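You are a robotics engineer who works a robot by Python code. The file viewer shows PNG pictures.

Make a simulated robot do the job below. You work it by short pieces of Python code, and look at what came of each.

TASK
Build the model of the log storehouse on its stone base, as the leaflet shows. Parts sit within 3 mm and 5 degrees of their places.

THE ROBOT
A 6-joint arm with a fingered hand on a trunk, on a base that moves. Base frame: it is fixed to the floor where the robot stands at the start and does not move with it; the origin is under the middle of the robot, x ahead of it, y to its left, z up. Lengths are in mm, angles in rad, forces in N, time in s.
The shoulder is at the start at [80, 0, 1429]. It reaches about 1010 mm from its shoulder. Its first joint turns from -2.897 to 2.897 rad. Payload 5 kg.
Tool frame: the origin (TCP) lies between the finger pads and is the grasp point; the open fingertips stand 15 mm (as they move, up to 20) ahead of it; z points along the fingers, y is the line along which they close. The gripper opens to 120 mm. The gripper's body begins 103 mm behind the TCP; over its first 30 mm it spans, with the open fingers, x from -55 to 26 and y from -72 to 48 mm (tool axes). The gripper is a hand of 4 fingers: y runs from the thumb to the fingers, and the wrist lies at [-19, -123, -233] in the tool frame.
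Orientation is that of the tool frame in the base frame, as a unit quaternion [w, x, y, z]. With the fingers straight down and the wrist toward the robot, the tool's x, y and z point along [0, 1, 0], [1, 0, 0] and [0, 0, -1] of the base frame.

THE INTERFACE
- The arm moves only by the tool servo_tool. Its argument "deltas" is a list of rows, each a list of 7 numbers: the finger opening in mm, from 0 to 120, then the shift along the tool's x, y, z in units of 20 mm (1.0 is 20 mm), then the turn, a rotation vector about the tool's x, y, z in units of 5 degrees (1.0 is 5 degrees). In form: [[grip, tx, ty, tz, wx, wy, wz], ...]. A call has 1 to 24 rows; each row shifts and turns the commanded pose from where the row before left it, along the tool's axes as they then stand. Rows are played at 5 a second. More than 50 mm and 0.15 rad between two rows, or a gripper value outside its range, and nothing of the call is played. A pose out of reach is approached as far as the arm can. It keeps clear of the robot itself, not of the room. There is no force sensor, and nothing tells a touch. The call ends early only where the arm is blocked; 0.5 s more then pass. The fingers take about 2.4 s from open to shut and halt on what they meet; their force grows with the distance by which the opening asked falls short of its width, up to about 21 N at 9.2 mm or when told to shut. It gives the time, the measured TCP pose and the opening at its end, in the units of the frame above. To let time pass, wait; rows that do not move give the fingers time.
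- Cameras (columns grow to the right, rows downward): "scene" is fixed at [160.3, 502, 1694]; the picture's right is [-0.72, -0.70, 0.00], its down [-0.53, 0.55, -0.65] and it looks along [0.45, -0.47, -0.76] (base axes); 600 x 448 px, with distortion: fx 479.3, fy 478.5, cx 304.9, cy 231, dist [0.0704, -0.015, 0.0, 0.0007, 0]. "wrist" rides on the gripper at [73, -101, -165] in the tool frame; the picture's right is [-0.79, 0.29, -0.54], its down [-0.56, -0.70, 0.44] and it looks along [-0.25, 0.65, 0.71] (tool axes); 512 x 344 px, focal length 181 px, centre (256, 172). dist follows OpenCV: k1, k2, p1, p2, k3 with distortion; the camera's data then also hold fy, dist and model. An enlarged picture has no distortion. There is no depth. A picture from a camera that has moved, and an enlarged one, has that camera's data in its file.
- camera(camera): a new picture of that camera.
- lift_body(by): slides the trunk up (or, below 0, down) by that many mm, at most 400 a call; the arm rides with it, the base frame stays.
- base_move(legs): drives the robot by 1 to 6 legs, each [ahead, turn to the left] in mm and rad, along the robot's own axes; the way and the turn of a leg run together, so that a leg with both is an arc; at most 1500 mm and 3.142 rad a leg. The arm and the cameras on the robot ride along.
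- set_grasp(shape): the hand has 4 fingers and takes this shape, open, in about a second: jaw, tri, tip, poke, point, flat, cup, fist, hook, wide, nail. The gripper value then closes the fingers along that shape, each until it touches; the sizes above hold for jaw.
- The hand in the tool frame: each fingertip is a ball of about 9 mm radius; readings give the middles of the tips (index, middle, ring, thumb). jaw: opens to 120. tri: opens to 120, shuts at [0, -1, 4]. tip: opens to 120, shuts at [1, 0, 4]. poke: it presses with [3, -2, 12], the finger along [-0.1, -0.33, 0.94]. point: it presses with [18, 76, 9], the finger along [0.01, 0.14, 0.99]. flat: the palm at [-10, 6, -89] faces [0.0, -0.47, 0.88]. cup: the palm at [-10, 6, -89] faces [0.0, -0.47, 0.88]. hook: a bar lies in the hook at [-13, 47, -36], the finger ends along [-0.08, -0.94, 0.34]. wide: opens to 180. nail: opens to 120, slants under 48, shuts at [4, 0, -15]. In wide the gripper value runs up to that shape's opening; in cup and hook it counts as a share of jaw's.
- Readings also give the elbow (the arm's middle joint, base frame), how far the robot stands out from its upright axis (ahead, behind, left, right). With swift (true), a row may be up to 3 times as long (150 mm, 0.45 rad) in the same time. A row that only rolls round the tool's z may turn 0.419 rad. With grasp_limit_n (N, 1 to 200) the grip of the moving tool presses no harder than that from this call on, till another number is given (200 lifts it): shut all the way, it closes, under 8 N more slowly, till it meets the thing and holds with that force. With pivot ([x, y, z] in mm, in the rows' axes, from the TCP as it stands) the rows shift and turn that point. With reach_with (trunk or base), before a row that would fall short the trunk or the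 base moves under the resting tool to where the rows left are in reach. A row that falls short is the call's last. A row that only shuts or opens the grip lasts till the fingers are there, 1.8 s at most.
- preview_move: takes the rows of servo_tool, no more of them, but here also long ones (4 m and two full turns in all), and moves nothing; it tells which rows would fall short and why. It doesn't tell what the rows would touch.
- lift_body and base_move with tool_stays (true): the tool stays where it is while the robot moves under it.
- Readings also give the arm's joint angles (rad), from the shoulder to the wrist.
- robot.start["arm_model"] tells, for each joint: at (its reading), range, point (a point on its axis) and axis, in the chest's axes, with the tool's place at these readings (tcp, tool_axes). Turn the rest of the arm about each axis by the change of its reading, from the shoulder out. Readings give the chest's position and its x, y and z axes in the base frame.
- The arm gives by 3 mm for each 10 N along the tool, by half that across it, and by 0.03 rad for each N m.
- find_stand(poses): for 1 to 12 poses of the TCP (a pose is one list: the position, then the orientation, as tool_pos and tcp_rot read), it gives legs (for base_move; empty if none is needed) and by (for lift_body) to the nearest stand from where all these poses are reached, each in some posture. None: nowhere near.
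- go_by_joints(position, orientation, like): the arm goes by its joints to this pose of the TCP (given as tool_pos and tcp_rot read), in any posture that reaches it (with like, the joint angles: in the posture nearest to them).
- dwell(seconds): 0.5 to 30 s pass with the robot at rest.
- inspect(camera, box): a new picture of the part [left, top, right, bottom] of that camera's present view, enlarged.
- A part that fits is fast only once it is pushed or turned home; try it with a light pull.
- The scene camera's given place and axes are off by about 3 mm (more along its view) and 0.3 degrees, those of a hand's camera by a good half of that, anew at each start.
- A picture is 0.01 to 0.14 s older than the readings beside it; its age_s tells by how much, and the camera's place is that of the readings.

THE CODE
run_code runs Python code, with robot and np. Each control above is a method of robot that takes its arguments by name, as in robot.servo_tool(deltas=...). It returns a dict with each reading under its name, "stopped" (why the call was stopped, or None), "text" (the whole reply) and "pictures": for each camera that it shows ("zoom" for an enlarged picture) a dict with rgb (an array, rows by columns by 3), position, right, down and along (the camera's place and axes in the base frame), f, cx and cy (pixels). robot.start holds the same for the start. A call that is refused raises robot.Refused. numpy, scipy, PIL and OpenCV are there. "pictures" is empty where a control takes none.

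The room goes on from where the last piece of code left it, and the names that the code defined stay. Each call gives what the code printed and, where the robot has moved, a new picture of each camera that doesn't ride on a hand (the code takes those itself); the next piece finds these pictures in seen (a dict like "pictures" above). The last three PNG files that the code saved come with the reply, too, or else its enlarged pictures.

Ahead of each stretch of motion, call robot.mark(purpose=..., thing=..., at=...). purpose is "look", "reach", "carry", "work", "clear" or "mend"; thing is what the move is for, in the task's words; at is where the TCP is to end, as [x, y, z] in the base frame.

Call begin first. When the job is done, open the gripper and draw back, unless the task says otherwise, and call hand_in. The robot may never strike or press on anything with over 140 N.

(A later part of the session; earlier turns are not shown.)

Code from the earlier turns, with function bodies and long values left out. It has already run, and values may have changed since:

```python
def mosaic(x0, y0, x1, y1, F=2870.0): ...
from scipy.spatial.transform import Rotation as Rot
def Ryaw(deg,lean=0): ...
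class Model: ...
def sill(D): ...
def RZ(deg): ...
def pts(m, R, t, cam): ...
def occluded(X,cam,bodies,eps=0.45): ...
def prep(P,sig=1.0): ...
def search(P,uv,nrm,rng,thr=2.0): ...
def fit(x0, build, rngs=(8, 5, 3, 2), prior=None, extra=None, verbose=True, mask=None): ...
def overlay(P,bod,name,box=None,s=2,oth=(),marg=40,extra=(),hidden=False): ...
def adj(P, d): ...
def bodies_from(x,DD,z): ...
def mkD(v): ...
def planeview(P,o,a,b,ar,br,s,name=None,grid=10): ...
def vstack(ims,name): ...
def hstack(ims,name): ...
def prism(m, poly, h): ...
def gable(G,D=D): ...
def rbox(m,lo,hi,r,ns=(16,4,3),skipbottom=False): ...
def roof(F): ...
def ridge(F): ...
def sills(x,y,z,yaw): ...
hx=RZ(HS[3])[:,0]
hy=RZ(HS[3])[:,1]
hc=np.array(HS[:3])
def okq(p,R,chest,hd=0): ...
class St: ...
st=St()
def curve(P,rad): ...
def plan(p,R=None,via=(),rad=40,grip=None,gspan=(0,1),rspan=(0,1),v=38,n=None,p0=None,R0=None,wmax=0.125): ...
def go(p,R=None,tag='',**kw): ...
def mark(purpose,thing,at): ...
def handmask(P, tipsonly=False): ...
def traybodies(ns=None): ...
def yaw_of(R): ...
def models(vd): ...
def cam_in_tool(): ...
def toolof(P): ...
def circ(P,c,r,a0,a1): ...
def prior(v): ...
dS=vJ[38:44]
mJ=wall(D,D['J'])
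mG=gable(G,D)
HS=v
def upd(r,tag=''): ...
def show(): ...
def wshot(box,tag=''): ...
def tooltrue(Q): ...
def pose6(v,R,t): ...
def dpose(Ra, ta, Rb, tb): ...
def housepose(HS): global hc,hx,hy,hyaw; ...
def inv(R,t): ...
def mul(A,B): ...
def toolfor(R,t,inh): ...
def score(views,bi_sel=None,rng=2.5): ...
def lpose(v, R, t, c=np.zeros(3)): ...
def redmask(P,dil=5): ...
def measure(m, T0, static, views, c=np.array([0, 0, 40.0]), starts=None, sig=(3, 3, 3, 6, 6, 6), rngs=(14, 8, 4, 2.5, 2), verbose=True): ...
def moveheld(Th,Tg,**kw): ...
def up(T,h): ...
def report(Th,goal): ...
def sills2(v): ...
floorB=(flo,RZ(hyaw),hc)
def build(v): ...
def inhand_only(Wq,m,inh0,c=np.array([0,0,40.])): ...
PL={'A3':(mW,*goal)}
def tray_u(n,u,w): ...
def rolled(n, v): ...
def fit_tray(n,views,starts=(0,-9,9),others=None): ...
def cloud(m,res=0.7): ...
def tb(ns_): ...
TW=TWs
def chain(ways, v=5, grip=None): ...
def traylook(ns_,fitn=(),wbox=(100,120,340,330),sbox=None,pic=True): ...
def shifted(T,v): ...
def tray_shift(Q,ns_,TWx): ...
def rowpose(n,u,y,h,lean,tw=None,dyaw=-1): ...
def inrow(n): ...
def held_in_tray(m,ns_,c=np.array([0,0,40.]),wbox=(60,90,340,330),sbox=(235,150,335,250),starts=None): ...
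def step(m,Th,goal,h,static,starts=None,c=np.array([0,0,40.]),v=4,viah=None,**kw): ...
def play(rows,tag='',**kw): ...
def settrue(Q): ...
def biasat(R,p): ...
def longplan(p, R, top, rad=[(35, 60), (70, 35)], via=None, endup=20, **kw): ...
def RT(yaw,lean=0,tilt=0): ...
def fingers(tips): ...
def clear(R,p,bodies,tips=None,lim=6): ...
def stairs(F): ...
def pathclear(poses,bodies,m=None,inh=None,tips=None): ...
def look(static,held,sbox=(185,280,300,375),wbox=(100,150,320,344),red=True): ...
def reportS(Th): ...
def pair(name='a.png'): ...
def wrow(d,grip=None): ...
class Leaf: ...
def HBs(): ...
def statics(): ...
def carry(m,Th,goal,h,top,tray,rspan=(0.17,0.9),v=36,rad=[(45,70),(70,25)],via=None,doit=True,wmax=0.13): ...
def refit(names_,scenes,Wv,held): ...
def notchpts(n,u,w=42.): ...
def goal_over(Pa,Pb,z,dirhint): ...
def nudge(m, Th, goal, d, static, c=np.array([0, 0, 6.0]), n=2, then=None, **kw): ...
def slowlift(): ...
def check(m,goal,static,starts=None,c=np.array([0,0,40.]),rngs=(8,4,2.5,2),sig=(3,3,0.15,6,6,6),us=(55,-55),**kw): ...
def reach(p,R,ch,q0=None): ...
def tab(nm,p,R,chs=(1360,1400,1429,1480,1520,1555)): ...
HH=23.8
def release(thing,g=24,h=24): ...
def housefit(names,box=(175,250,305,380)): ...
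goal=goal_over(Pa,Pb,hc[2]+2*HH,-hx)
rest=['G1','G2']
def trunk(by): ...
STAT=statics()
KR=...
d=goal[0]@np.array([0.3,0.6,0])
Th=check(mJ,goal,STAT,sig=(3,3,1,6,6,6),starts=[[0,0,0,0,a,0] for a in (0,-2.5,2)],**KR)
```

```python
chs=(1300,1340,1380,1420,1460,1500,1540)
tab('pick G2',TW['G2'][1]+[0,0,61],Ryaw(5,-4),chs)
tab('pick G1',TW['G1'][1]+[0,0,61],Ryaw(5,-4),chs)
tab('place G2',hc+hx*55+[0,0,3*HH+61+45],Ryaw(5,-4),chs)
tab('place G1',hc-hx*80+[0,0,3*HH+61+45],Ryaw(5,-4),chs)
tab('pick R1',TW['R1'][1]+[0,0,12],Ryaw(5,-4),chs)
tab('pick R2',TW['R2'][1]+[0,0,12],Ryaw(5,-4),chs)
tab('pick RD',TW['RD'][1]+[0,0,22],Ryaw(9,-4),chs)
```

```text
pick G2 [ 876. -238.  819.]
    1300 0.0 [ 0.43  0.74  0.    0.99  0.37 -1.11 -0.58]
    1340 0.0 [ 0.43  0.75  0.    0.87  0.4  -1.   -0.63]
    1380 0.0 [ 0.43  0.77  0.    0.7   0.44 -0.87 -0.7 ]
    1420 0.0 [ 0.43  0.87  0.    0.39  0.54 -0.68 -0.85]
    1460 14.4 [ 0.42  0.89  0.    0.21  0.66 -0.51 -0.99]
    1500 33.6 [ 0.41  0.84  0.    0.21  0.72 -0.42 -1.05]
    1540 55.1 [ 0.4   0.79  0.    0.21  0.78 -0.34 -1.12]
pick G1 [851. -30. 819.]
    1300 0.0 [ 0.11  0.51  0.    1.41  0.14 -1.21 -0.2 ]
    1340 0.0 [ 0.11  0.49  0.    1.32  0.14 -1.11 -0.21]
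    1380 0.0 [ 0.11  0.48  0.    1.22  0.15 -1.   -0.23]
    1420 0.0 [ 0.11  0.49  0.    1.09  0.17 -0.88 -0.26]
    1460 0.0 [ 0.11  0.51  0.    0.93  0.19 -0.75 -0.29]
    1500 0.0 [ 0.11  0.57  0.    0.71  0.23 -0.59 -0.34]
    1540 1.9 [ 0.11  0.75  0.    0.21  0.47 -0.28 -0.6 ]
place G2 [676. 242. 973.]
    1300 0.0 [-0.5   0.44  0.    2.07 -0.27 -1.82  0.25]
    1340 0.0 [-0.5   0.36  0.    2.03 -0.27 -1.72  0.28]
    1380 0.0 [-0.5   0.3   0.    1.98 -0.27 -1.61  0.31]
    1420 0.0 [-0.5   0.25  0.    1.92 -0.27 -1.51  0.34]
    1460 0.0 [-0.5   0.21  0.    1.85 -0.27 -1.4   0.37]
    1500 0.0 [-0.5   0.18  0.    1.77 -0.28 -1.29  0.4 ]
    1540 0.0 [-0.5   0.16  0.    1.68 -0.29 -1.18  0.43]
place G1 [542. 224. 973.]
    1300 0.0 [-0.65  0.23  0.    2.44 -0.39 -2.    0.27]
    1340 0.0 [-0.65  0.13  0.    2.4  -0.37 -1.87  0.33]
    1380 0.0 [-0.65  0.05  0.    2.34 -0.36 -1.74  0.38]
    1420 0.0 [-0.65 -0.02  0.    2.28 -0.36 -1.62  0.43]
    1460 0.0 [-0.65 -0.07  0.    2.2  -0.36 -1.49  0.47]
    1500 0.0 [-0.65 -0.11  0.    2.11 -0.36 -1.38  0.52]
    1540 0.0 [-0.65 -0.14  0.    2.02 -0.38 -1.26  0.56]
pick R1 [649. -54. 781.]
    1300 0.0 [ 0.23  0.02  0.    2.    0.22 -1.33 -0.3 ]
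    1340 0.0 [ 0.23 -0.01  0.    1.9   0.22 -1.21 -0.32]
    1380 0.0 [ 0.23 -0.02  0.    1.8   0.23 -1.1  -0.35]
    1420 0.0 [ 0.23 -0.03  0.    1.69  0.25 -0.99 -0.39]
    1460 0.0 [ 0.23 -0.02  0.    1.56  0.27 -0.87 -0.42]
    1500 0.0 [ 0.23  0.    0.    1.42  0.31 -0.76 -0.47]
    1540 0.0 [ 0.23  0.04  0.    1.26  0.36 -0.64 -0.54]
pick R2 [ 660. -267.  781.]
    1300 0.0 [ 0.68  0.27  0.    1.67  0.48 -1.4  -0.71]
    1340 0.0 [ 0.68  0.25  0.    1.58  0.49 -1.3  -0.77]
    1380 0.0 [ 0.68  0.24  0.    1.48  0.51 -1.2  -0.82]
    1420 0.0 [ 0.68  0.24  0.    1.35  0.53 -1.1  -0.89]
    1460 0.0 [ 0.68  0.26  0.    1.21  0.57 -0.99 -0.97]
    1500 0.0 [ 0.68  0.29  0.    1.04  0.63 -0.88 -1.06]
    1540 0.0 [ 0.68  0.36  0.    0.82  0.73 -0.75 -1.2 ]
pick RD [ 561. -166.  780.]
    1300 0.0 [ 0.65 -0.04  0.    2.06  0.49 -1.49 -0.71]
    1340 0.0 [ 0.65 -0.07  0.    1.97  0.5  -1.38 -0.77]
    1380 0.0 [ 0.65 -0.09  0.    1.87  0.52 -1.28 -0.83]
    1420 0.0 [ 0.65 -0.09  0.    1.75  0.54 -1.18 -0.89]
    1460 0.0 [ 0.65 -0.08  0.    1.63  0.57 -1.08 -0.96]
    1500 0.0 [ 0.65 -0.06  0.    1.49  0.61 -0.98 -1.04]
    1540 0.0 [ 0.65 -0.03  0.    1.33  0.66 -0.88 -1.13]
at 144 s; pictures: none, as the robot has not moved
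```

```python
play([[3,*(st.R.T@np.array([0,0,-1.3])/20),0,0,0]],'seat'); st.p,st.R=st.p,st.R
PL['B2']=(mJ,goal[0],goal[1]+goal[0]@np.array([0,-0.5,0]))
release('second jettied side wall (step 4)')
Rh,ph=rowpose('G2',0,0,58+36,-4,dyaw=-1.5)
mark('reach','plain gable (step 5)',rowpose('G2',0,0,58,-4)[1])
DZ=165
b0=np.array([-1.5,-2.5,1.5])
pc=ph+[0,0,DZ]-b0
rows=plan(pc,Rot.from_rotvec(np.radians([0.2,0.1,0.2])).as_matrix()@Rh,via=[np.r_[st.cmd[1][:2],930]],rad=[(15,80)],p0=st.cmd[1],R0=st.cmd[0],v=44,rspan=(0.03,0.85))
txt=robot.preview_move(deltas=rows[:24].tolist())['text']; print(len(rows),txt)
o=pathclear(plan.poses,{**HBs(),**tb(rest)}); print(o, ph)
if 'every row is in reach' in txt and min(o.values(),default=99)>4:
    play(rows,'to G2'); st.p,st.R=pc+b0,Rh
    dz=trunk(-DZ); st.pred=(st.R,st.p)
    Wv=traylook(rest,[],wbox=(100,100,400,344))
    print(inrow('G2'))
```

```text
t 144.6 p [619.19 179.55 887.61] read-cam [ 0.81 -2.85 -0.11] zyx [-82.86  -1.64  -0.62] grip 15.8 tips [[1.5, 13.6, 4.2], [-11.7, -3.0, -69.2], [-33.1, -5.0, -77.6], [0.6, -16.0, 3.1]] q [-0.607, 0.4, 0.0, 1.103, -0.6, -1.82, 1.997] chest [71.8, -0.0, 1539.4]
cam-chain [-1.28 -1.15  2.59] [-0.17 -0.14 -0.07]
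t 146.7 p [615.78 178.82 907.88] read-cam [ 1.12 -3.32  0.32] zyx [-82.91  -1.55  -0.72] grip 25.2 tips [[0.8, 20.6, 3.5], [-10.1, -3.1, -56.0], [-32.6, -8.2, -66.5], [-0.1, -21.5, 4.2]] q [-0.606, 0.379, 0.0, 1.194, -0.611, -1.878, 1.955] chest [71.8, 0.2, 1539.4]
cam-chain [-4.75 -1.82 -1.13] [-0.09 -0.02 -0.12]
21 every row is in reach
fingertips at the last pose, as now bent (base frame): [[896.0, -238.0, 1019.0], [868.0, -253.0, 1077.0], [865.0, -275.0, 1087.0], [853.0, -243.0, 1016.0]]
{'i-B2': 19.2, 't-B2': 17.9} [ 876.56 -239.97  855.56]
t 151.2 p [ 875.07 -240.02 1021.25] read-cam [ 0.43 -1.48  1.25] zyx [ 5.39 -3.98 -0.03] grip 25.2 tips [[0.8, 20.6, 3.5], [-10.1, -3.1, -56.0], [-32.6, -8.2, -66.5], [-0.1, -21.5, 4.2]] q [0.44, 0.747, 0.0, 0.878, 0.4, -1.019, -0.634] chest [73.2, 0.9, 1538.4]
cam-chain [-2.99 -2.55  2.18] [-0.23 -0.08 -0.05]
trunk -164.8 tool moved [  -1.9    -1.87 -162.13] None
tile (344, 512, 3) 1087.9 -352.3 -688.4 314.6666666666667 286.6666666666667
n 131 rms 0.37 per view [(0, 0, 32), (0, 1, 93)]
cam [ 0.24 -0.89  0.13  0.43 -0.9   0.71] [0.5  0.41 0.36 1.53 2.1  0.95]
visual-chain [-2.68 -3.81  4.57] [-0.19 -0.1  -0.11]
tool vs commanded [-1.18 -1.31  3.07] [ 0.01 -0.    0.09]
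[-1.16 -1.33 97.27]
at 154 s; pictures: scene, a.png
```

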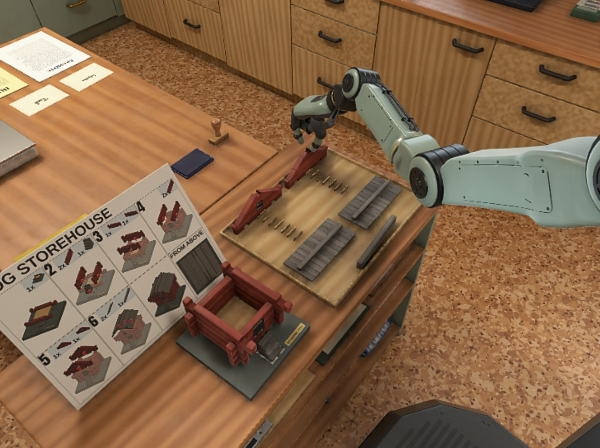

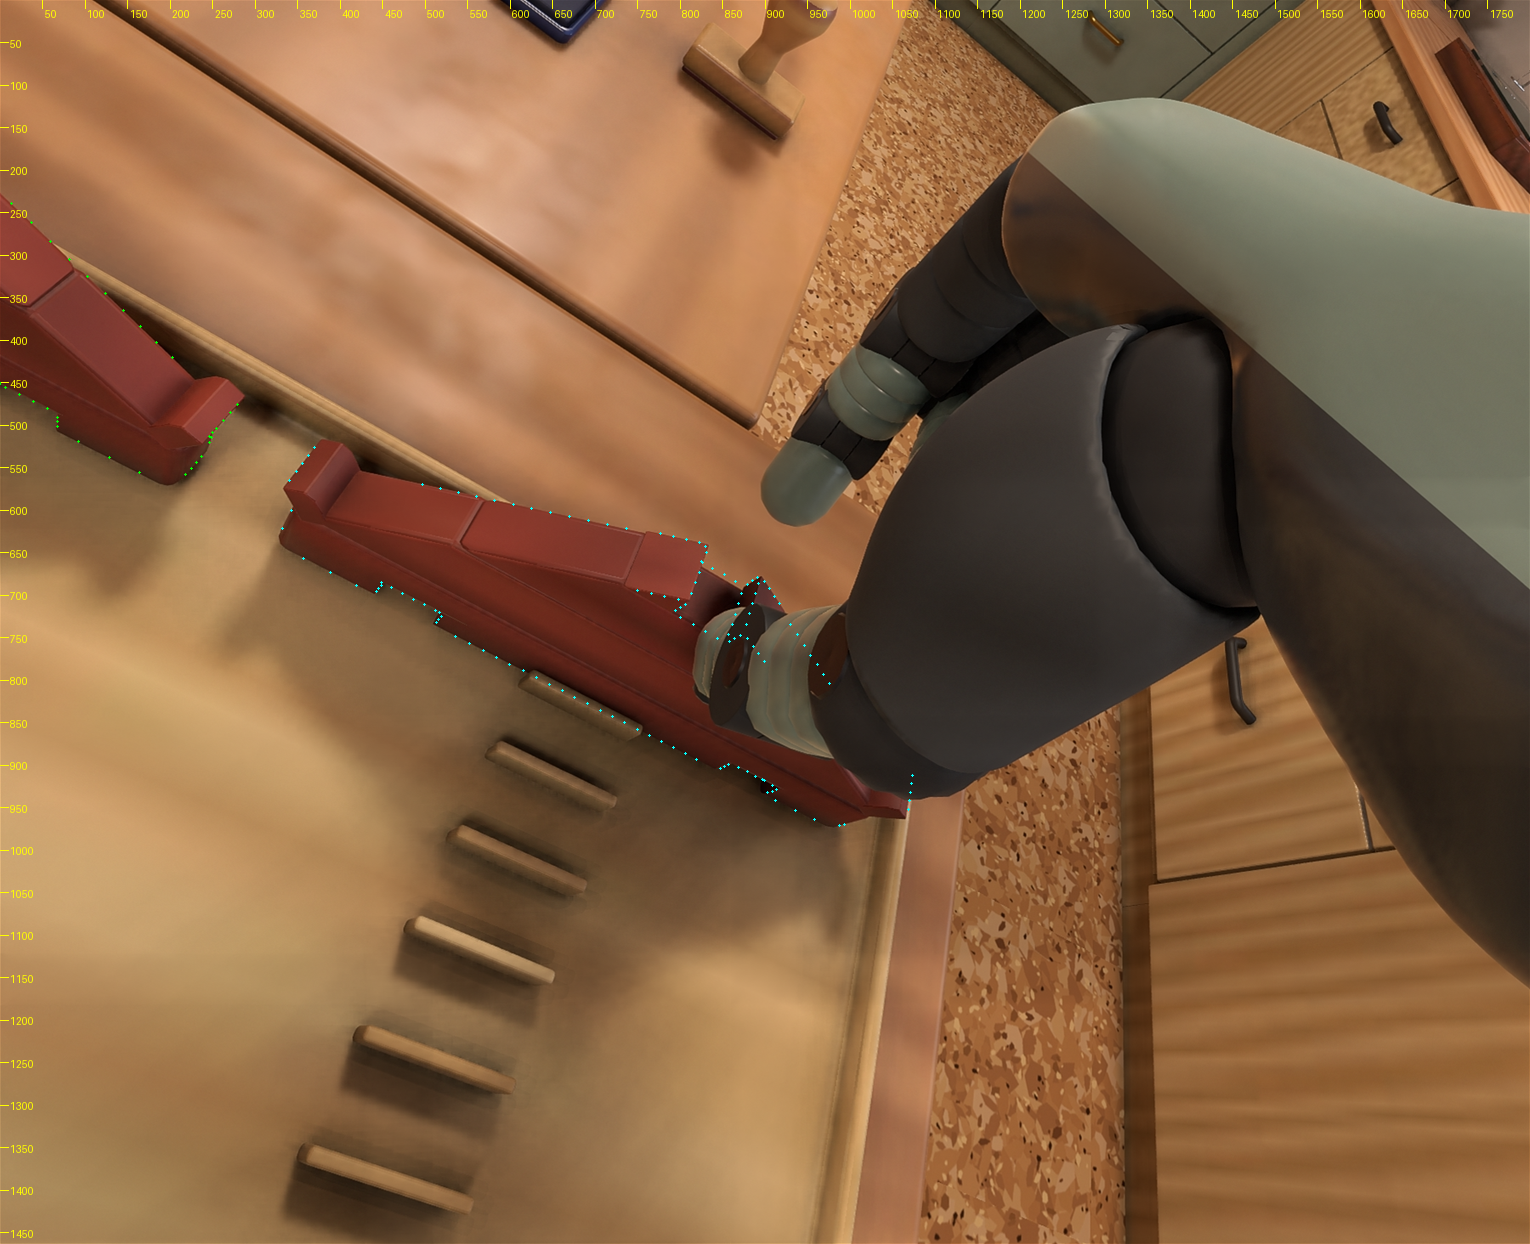

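```python
_r=refit
import types
def refit2(names_,scenes,sgz=0.3,sgp=0.2):
    T0={n:PL[n] for n in names_}; others=sills(*HS)+[floorB]+[PL[k] for k in PL if k not in names_ and k!='ST']
    def bod(v): return [(T0[n][0],*lpose(v[6*i:6+6*i],*T0[n][1:],np.array([0,0,12.]))) for i,n in enumerate(names_)]
    b=lambda v:[(Q,bod(v),others+h) for Q,h in scenes]
    sg=np.tile([1,1,sgz,1,sgp,0.7],len(names_))
    v=fit(np.zeros(6*len(names_)),b,rngs=(6,4,3,2),prior=lambda v:v/sg)
    for i,n in enumerate(names_): print(n,v[6*i:6+6*i],'sd',fit.sd[6*i:6+6*i])
    return dict(zip(names_,bod(v)))
SH=adj(mosaic(175,245,310,380),dS); SH['mask']=~redmask(SH)
_=refit2(['B2'],[(SH,[])],2,2)
SH=housefit(['B3','B1','A2','B2'],box=(175,245,310,380))
```

```text
n 150 rms 0.38 per view [(0, 0, 144)]
B2 [ 0.78  0.25 -0.21 -0.51  0.18 -0.16] sd [0.54 0.45 0.97 0.17 0.17 0.09]
n 479 rms 0.35 per view [(0, 0, 82), (0, 1, 82), (0, 2, 143), (0, 3, 142)]
[0. 0. 0. 0. 0. 0.]
B3 [ 0.16  0.08  0.03  0.03  0.04 -0.12] sd [0.14 0.15 0.28 0.21 0.14 0.09]
B1 [-0.03  0.44  0.07 -0.19  0.01 -0.51] sd [0.15 0.17 0.28 0.2  0.14 0.12]
A2 [-0.03 -0.05  0.02  0.01 -0.   -0.09] sd [0.17 0.11 0.29 0.14 0.1  0.04]
B2 [ 0.9   0.14  0.01 -0.5   0.07 -0.2 ] sd [0.17 0.15 0.29 0.16 0.1  0.06]
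A3 0.45 55.11 0.06 [-171.87    0.33   -0.22]
A1 0.68 -55.69 -0.03 [-172.13    0.11    0.27]
ST -89.55 -1.1 -25.6 [7.83 0.   0.  ]
B1 54.31 0.04 24.18 [97.37  0.09 -0.34]
B3 -55.99 -0.45 23.9 [97.38  0.05  0.31]
A2 -0.2 54.22 47.66 [-171.87    0.19   -0.06]
B2 -1.57 -54.77 47.61 [-171.99    0.07   -0.5 ]
at 154 s; pictures: z1.png
```

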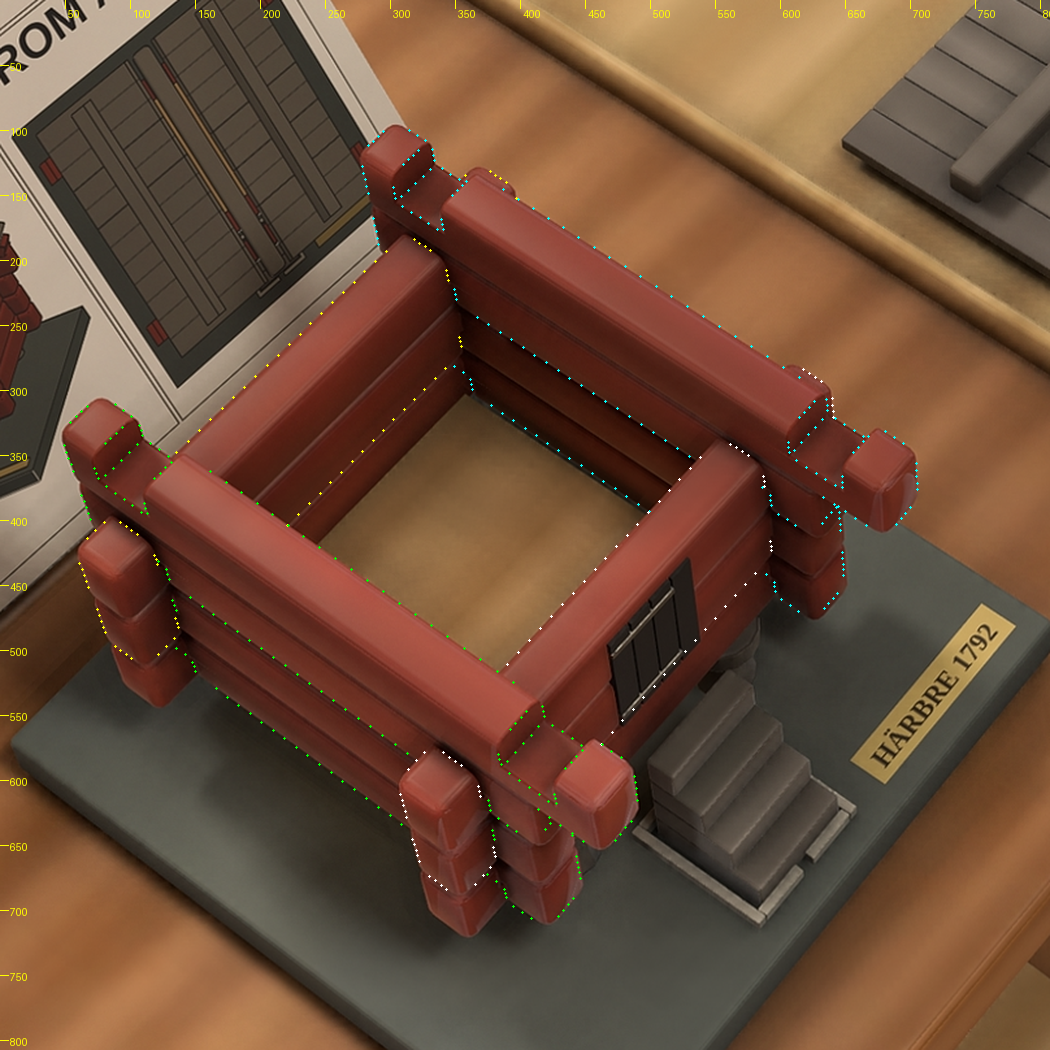

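```python
R,p=rowpose('G2',-0.3,0.2,58-0.5,-4,dyaw=-1.5)
play(chain([(R,p+[0,0,24]),(R,p)],v=8.5),'down')
Wv=traylook(rest,[],wbox=(100,100,400,344)); print(inrow('G2'), clear(st.R,st.p,tb(rest)))
```

```text
t 155.2 p [ 876.09 -239.84  818.33] read-cam [ 0.01 -0.36  0.67] zyx [ 5.49 -3.97 -0.17] grip 25.2 tips [[0.8, 20.6, 3.5], [-10.1, -3.1, -56.0], [-32.6, -8.2, -66.5], [-0.1, -21.5, 4.2]] q [0.436, 0.773, 0.0, 0.714, 0.436, -0.89, -0.7] chest [73.5, -0.1, 1373.6]
cam-chain [-3.31 -3.54  3.83] [-0.36 -0.09  0.13]
tile (344, 512, 3) 1087.9 -352.3 -688.4 314.6666666666667 286.6666666666667
n 88 rms 0.42 per view [(0, 0, 31), (0, 1, 51)]
cam [ 1.25 -0.55 -0.08 -1.64 -1.12  3.09] [0.66 0.52 0.56 2.22 3.32 1.13]
visual-chain [-3.   -4.05  4.54] [-0.22 -0.02 -0.01]
tool vs commanded [-0.39 -0.11 -0.03] [-0.04  0.09  0.1 ]
[-0.36 -0.2  57.47] {'i-G2': 4.3, 't-G2': 2.8}
at 155 s; pictures: scene, a.png
```

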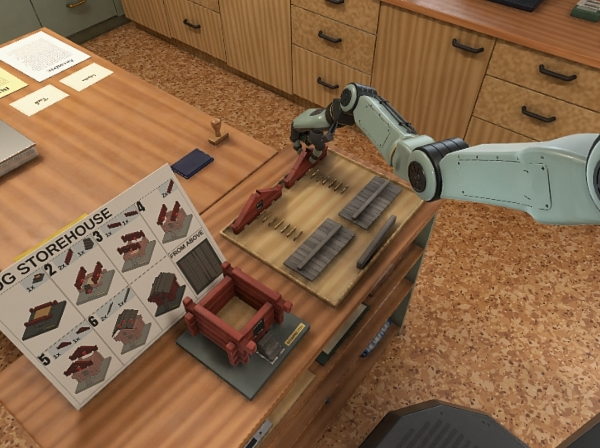

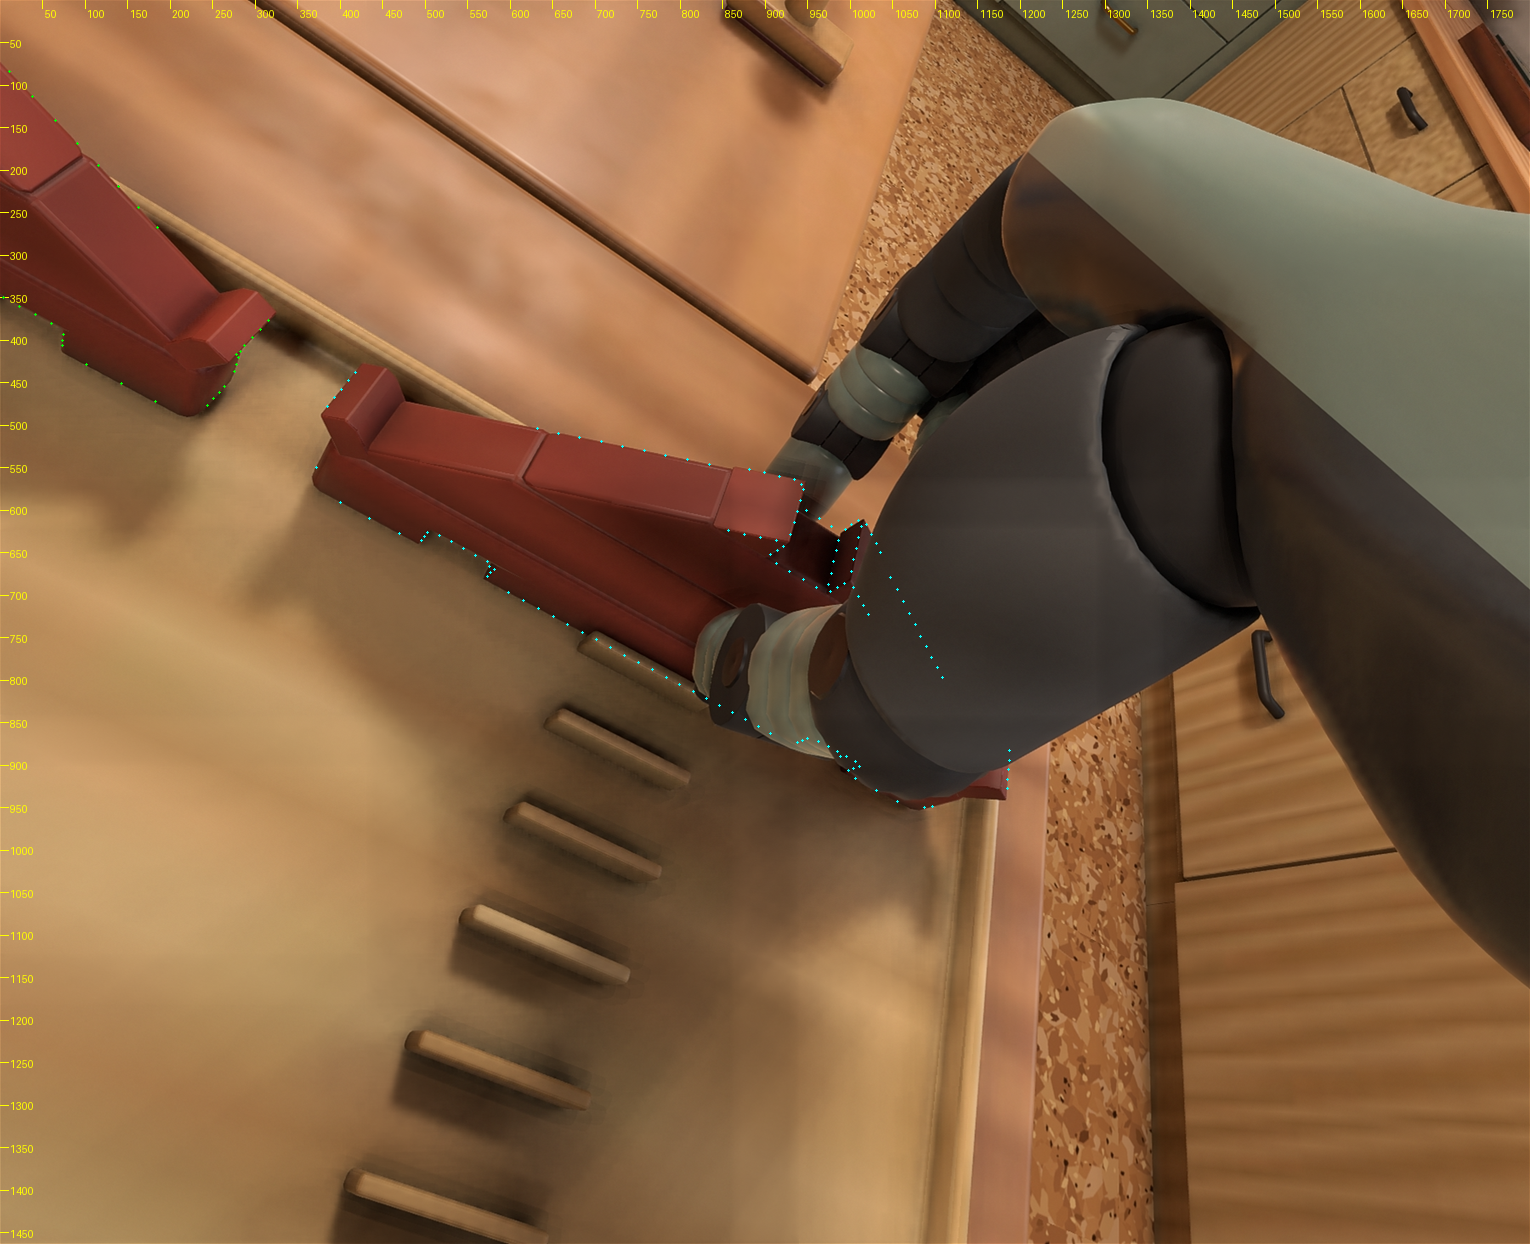

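```python
play([[17,0,0,0,0,0,0],[3,0,0,0,0,0,0],[3,0,0,0,0,0,0]],'close',grasp_limit_n=12)
st.p,st.R=tooltrue(Wv)
st.inh=mul(inv(st.R,st.p),TW['G2'])
Pa,Pb=notchpts('A2',-55),notchpts('B2',-55)
goal=goal_over(Pa,Pb,hc[2]+3*HH,hy); print(goal[1], hx@(goal[1]-hc), hy@(goal[1]-hc), np.degrees(np.arctan2(goal[0][1,0],goal[0][0,0])))
mark('carry','plain gable (step 5)',toolfor(*goal,st.inh)[1])
slowlift()
rest=['G1']
Th=held_in_tray(mG,rest,wbox=(100,100,400,344),sbox=(255,125,350,220))
print('vs tray pose',dpose(*Th,*TW['G2']),'in hand',dpose(*mul(inv(st.R,st.p),Th),*st.inh))
```

```text
t 156.9 p [ 876.61 -239.69  818.27] read-cam [-0.71 -0.21  0.03] zyx [ 5.32 -4.02 -0.15] grip 13.3 tips [[1.6, 13.8, 3.7], [-10.9, -4.0, -64.0], [-33.2, -6.3, -72.6], [-0.2, -15.1, 3.0]] q [0.436, 0.771, 0.0, 0.714, 0.438, -0.888, -0.702] chest [73.6, -0.2, 1373.6]
cam-chain [-2.79 -3.39  3.77] [-0.33 -0.13 -0.04]
notch distance 109.43
[675.13 241.82 866.97] 54.01528207288104 -0.2584771427270303 97.16482644551492
t 158.2 p [ 875.79 -237.84  832.47] read-cam [-0.49 -1.86 -0.67] zyx [ 5.39 -4.02 -0.14] grip 13.0 tips [[1.6, 13.8, 3.7], [-11.1, -3.2, -69.2], [-33.4, -4.6, -77.9], [-0.2, -15.1, 3.0]] q [0.438, 0.754, 0.0, 0.792, 0.419, -0.944, -0.67] chest [73.7, -0.1, 1373.6]
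cam-chain [-3.62 -1.49  2.97] [-0.33 -0.13  0.03]
tile (344, 512, 3) 1087.9 -352.3 -688.4 314.6666666666667 286.6666666666667
n 38 rms 0.39 per view [(0, 0, 32)]
cam [ 1.7   0.69  0.51 -1.11 -0.16  0.21]
visual-chain [-3.31 -3.41  3.15] [-0.33 -0.08 -0.01]
tool vs commanded [-0.31  0.59 -1.39] [-0.11 -0.06  0.  ]
   [ 0.15  0.29  1.58 -1.86  0.09  2.14] 166.8 195
   [ 0.15  0.29  1.58 -1.86  0.09  2.14] 166.8 195
   [ 0.15  0.29  1.58 -1.86  0.09  2.14] 166.8 195
   [ 0.15  0.29  1.58 -1.86  0.09  2.14] 166.8 195
sd [0.07 0.1  0.13 0.11 0.1  0.08]
vs tray pose [ 0.61 -0.83 15.21 -1.91  0.21  2.15] in hand [ 0.11 -1.02  1.6  -1.86  0.09  2.14]
at 158 s; pictures: scene, a.png
```

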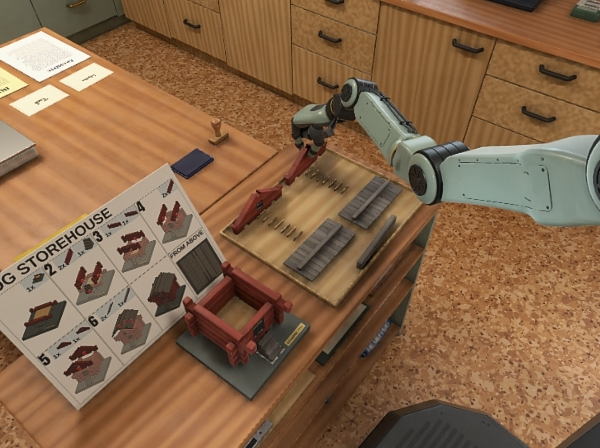

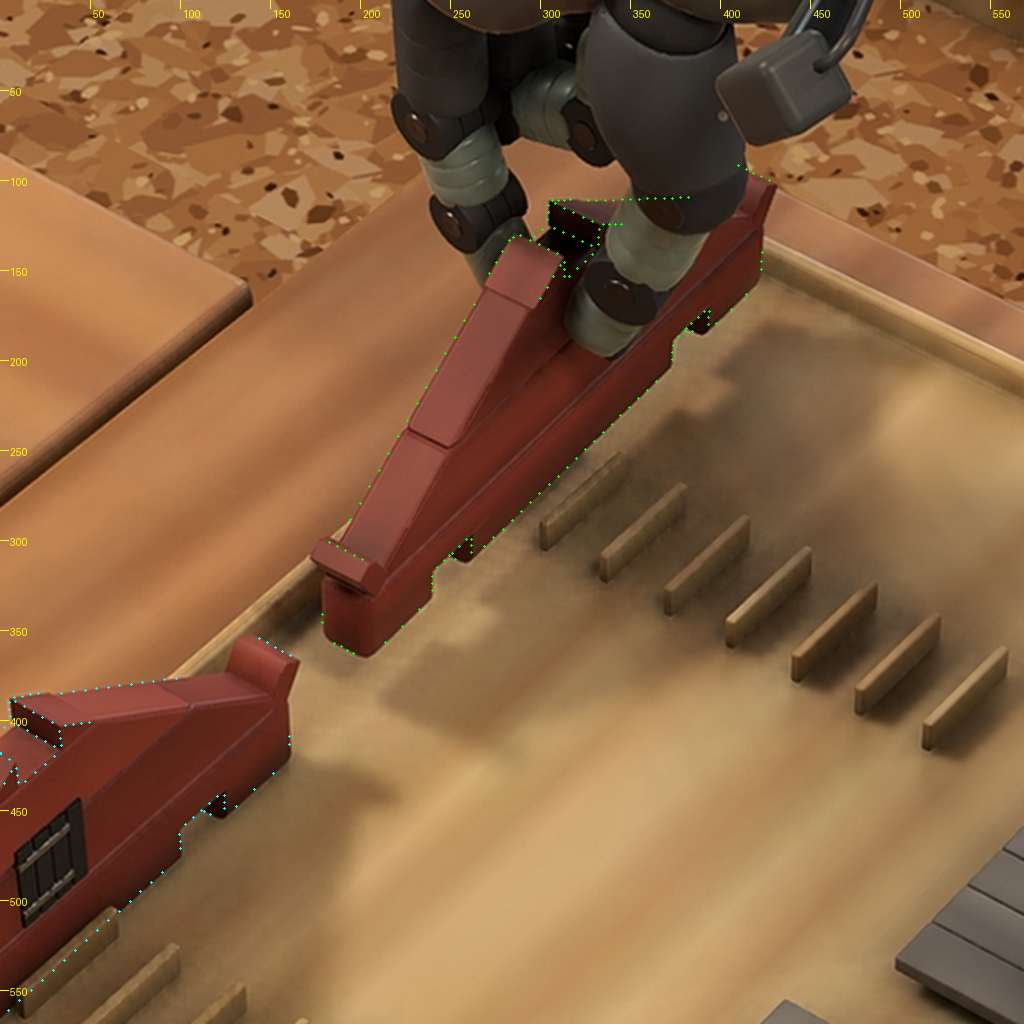

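```python
STAT=statics()
if carry(mG,Th,goal,29,972,rest,rad=[(70,90),(70,14)],v=40):
    KG=dict(sbox=(165,235,290,355),wbox=(90,110,340,344))
    Th=check(mG,goal,STAT,sig=(3,3,3,6,6,6),**KG)
```

```text
23 every row is in reach bias [ 0.88 -3.2  -0.04]
{'part-A2': 8.2, 'part-B2': 8.1}
t 163.2 p [676.28 242.17 955.73] read-cam [-1.28 -0.37 -0.73] zyx [ 3.57 -2.03 -0.08] grip 12.6 tips [[2.0, 14.7, 4.9], [-11.1, -3.2, -69.2], [-33.4, -4.6, -77.9], [-0.1, -14.3, 2.8]] q [-0.494, 0.309, 0.0, 1.95, -0.271, -1.623, 0.333] chest [73.5, 0.1, 1373.6]
cam-chain [ 0.62 -0.83  0.31] [-0.39 -0.17 -0.04]
tile (344, 512, 3) 1087.9 7.8 -688.4 254.66666666666669 286.6666666666667
wrist fit 326 438 [1.04 0.27 0.03 3.48 0.21 2.77] sd [0.21 0.24 0.18 0.83 0.71 0.69]
visual-chain [ 1.33 -1.35  0.92] [-0.23 -0.36 -0.05]
tool vs commanded [0.44 1.85 0.96] [ 0.1  -0.18 -0.04]
   [ 0.37 -1.02 -0.89  1.66 -0.12 -1.72] 119.5 145
sd [0.08 0.14 0.22 0.12 0.13 0.09]
held vs goal [ 2.34 -0.74 29.09  1.46 -0.21 -1.76]
 notch 55 [ 2.29 -2.58 29.27]
 notch -55 [ 2.34  0.8  28.91]
in hand change [ 0.47  0.14 -0.87  1.66 -0.12 -1.72]
at 163 s; pictures: scene, a.png
```

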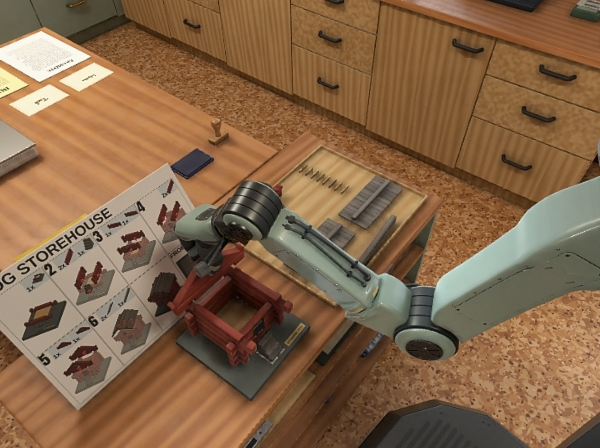

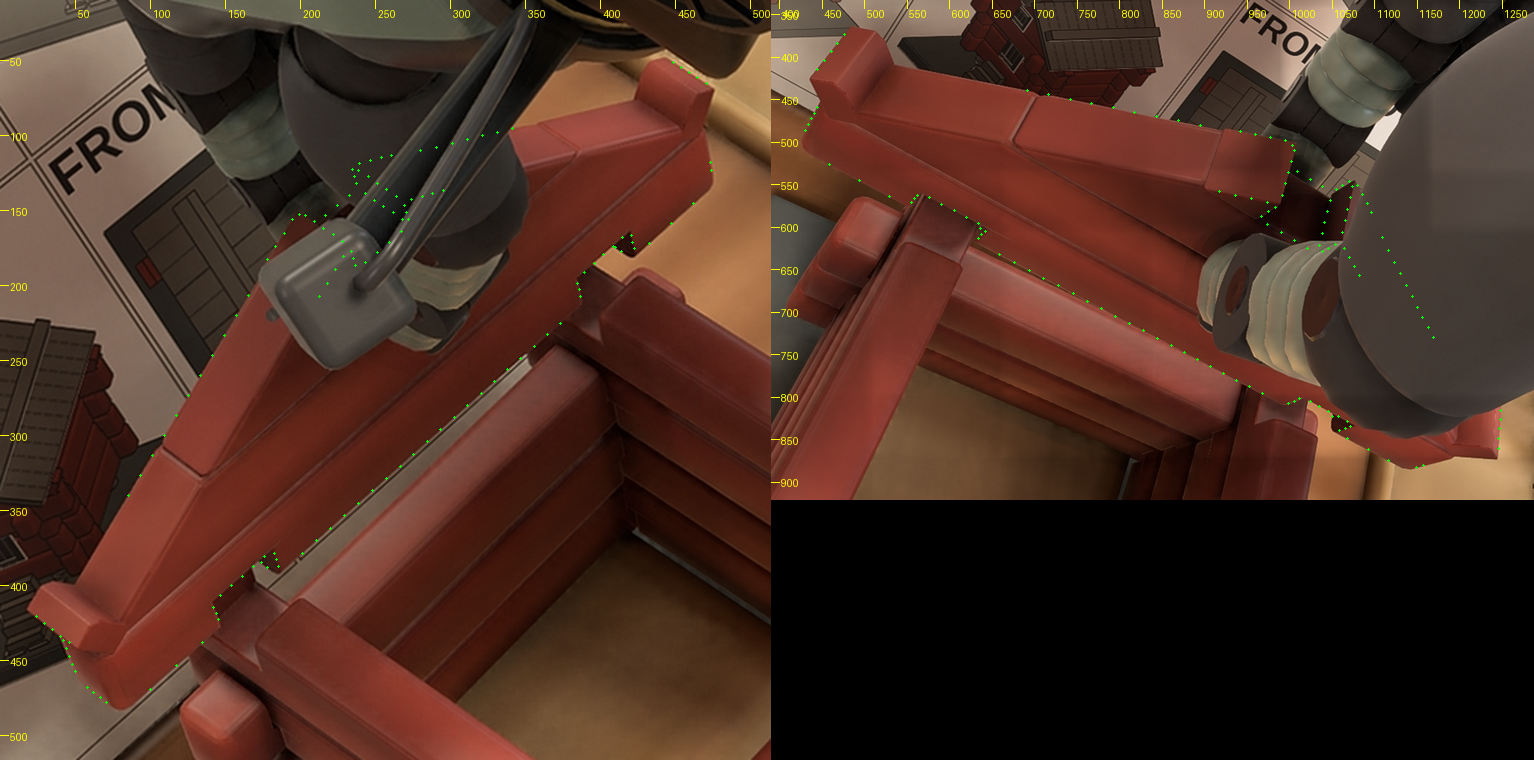

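```python
def off(goal,u=0,v=0): return goal[0],goal[1]+goal[0]@np.array([u,v,0.])
inh=mul(inv(st.R,st.p),Th); g2=off(goal,1.2,-0.4)
play(chain([toolfor(*up(g2,23),inh),toolfor(*up(g2,15.5),inh)],v=4)); st.inh=inh
Th=check(mG,goal,STAT,sig=(3,3,1,6,6,6),**KG)
```

```text
t 164.3 p [670.96 240.35 941.4 ] read-cam [ 0.04 -1.15 -0.5 ] zyx [ 5.34 -3.71 -0.01] grip 12.5 tips [[2.0, 14.7, 4.9], [-11.1, -3.2, -69.2], [-33.4, -4.6, -77.9], [-0.1, -14.3, 2.8]] q [-0.492, 0.262, 0.0, 1.962, -0.258, -1.555, 0.318] chest [73.5, 0.2, 1373.6]
cam-chain [-2.94 -1.58 -0.45] [-0.17 -0.36 -0.03]
tile (344, 512, 3) 1087.9 7.8 -688.4 254.66666666666669 286.6666666666667
wrist fit 284 409 [1.73 0.45 0.33 3.77 0.7  3.05] sd [0.21 0.26 0.16 0.97 0.79 0.69]
visual-chain [-1.83 -2.8   0.35] [-0.   -0.58 -0.04]
tool vs commanded [-3.24 -1.4  -0.57] [ 0.23 -0.22  0.  ]
   [-0.02  0.01 -0.26  0.1   0.2   0.23] 129.1 155
sd [0.08 0.15 0.24 0.1  0.12 0.08]
held vs goal [ 0.26  2.8  14.68 -0.15  0.01  0.24]
 notch 55 [ 0.26  3.05 14.67]
 notch -55 [ 0.26  2.59 14.68]
in hand change [-0.17  0.08 -0.26  0.1   0.2   0.23]
at 164 s; pictures: scene, a.png
```

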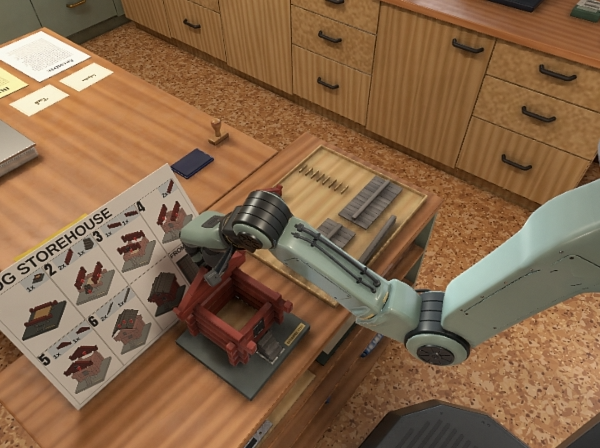

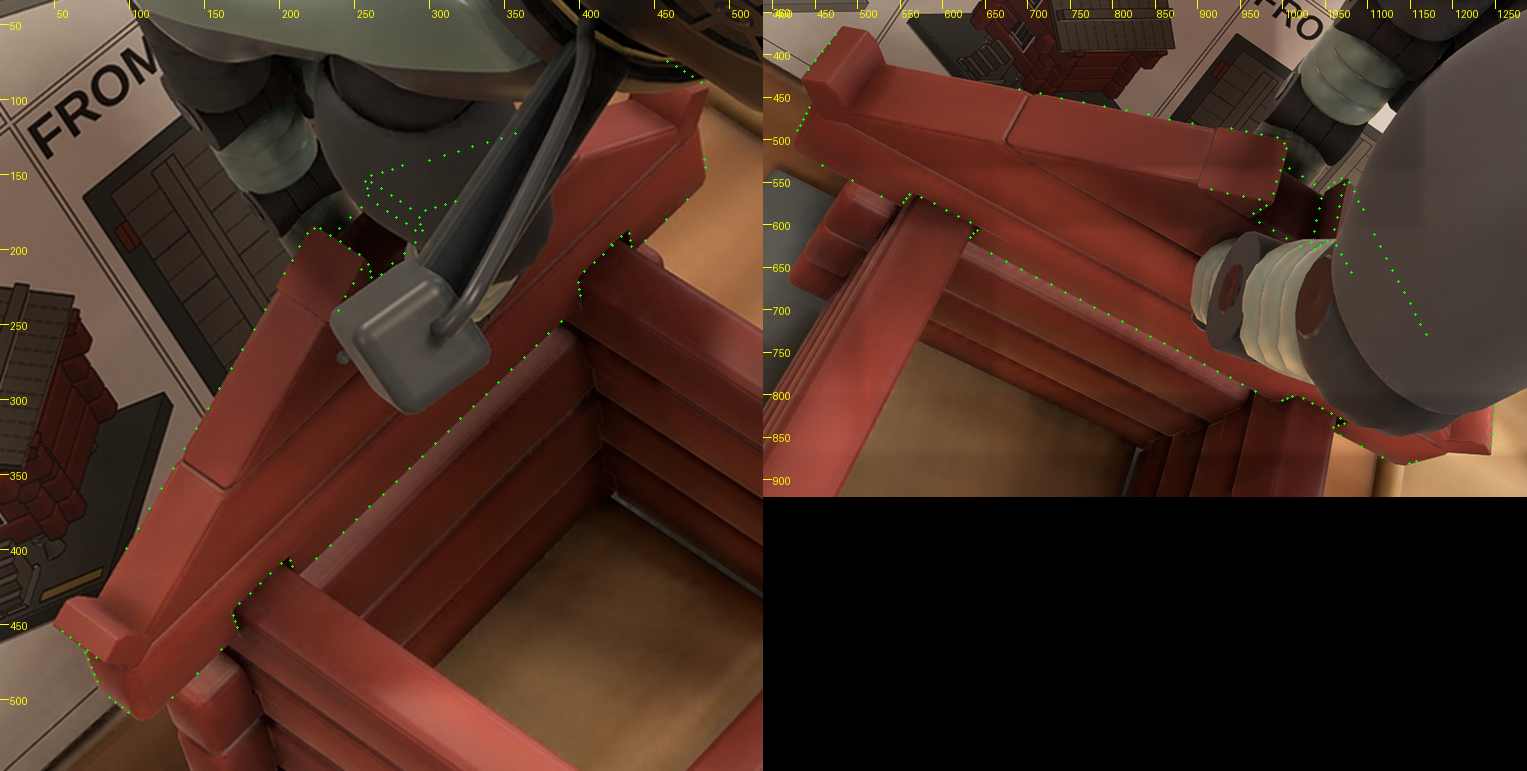

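```python
Th=nudge(mG,Th,goal,[-0.2,-2.2,-0.6,0,0,-0.15],STAT,n=2,sig=(3,3,1,6,6,6),**KG)
```

```text
t 165.1 p [674.19 240.4  941.42] read-cam [1.01 0.2  0.68] zyx [ 5.28 -3.64  0.02] grip 12.5 tips [[2.0, 14.7, 4.9], [-11.1, -3.2, -69.2], [-33.4, -4.6, -77.9], [-0.1, -14.3, 2.8]] q [-0.49, 0.269, 0.0, 1.951, -0.257, -1.552, 0.316] chest [73.6, 0.2, 1373.6]
cam-chain [-1.91 -1.61  0.19] [-0.15 -0.28  0.07]
tile (344, 512, 3) 1087.9 7.8 -688.4 254.66666666666669 286.6666666666667
wrist fit 290 393 [0.54 0.28 0.39 4.26 1.17 2.04] sd [0.21 0.26 0.16 0.98 0.79 0.69]
visual-chain [-0.92 -1.88  0.47] [-0.03 -0.53  0.09]
tool vs commanded [0.91 0.92 0.1 ] [-0.02  0.05  0.13]
   [-0.13 -0.27 -0.35  0.12 -0.1   0.38] 132.3 156
sd [0.07 0.14 0.22 0.11 0.11 0.08]
held vs goal [ 0.79 -0.54 13.83  0.02 -0.08  0.6 ]
 notch 55 [ 0.78  0.04 13.9 ]
 notch -55 [ 0.79 -1.13 13.75]
in hand change [-0.06 -0.19 -0.35  0.12 -0.1   0.38]
at 165 s; pictures: scene, a.png
```

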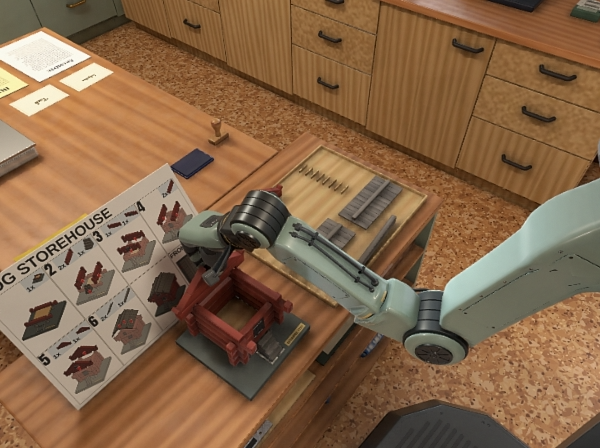

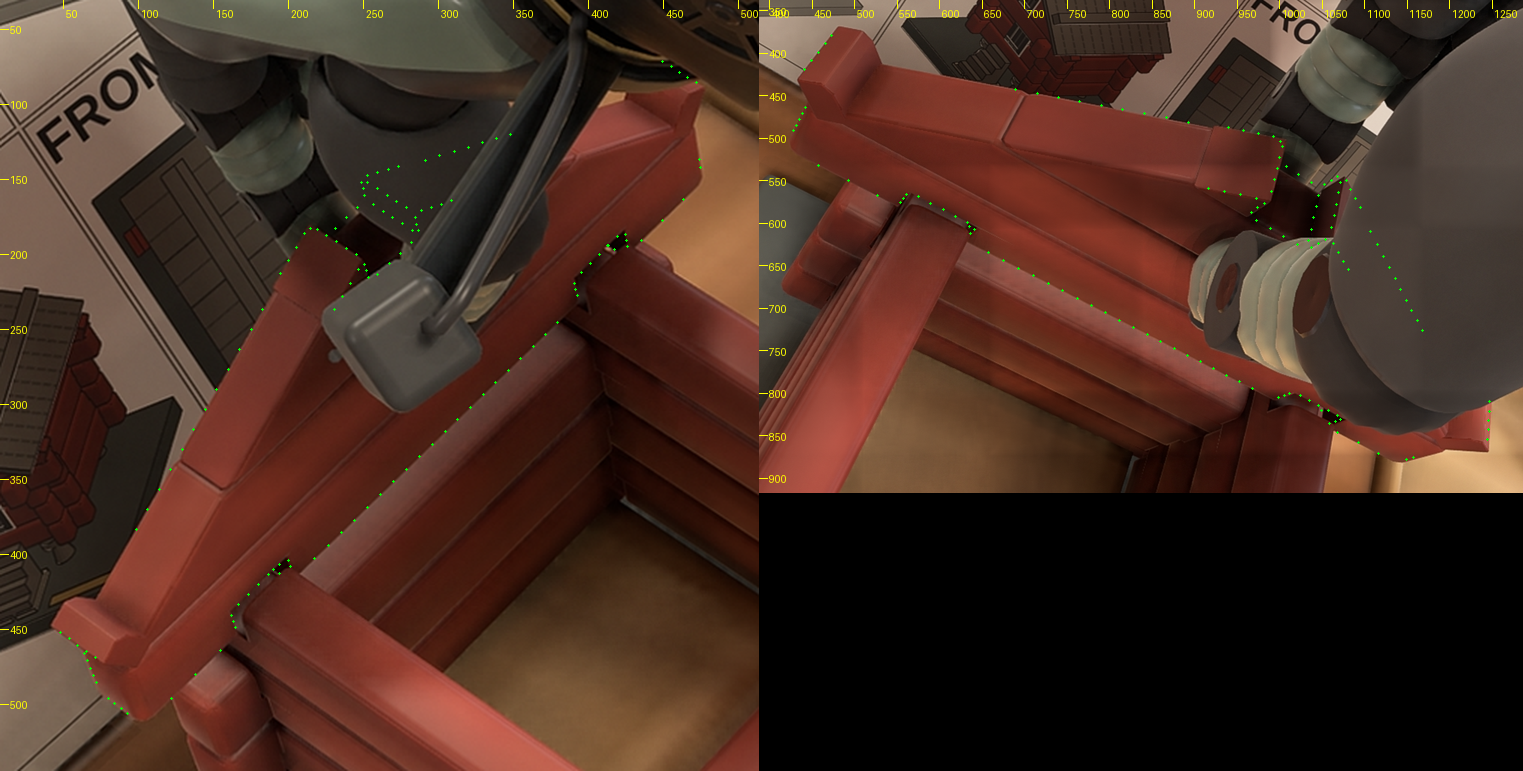

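```python
Th=nudge(mG,Th,goal,[-0.3,0.15,-0.5,0,0,-0.45],STAT,n=1,then=-7,sig=(3,3,1,6,6,6),**KG)
```

```text
t 166.3 p [674.11 239.75 931.38] read-cam [-0.61 -0.25  0.82] zyx [ 4.78 -3.66 -0.07] grip 12.5 tips [[2.0, 14.7, 4.9], [-11.1, -3.2, -69.2], [-33.4, -4.6, -77.9], [-0.1, -14.3, 2.8]] q [-0.494, 0.257, 0.0, 1.941, -0.265, -1.532, 0.332] chest [73.5, 0.2, 1373.6]
cam-chain [-1.78 -1.95 -2.35] [-0.23 -0.31  0.01]
tile (344, 512, 3) 1087.9 7.8 -688.4 254.66666666666669 286.6666666666667
wrist fit 251 371 [ 2.38 -1.24 -1.76  4.79 -1.36  3.81] sd [0.23 0.26 0.15 0.96 0.83 0.76]
visual-chain [-0.91 -1.78  0.86] [ 0.06 -0.52  0.06]
tool vs commanded [-0.06  0.1   0.39] [ 0.09  0.01 -0.03]
   [0.07 0.23 0.07 0.1  0.38 0.04] 106.0 131
sd [0.08 0.16 0.27 0.11 0.13 0.11]
held vs goal [ 0.5  -0.04  6.8   0.13  0.21  0.16]
 notch 55 [0.53 0.1  6.6 ]
 notch -55 [ 0.53 -0.2   7.  ]
in hand change [-0.19  0.3   0.08  0.1   0.38  0.04]
at 166 s; pictures: scene, a.png
```

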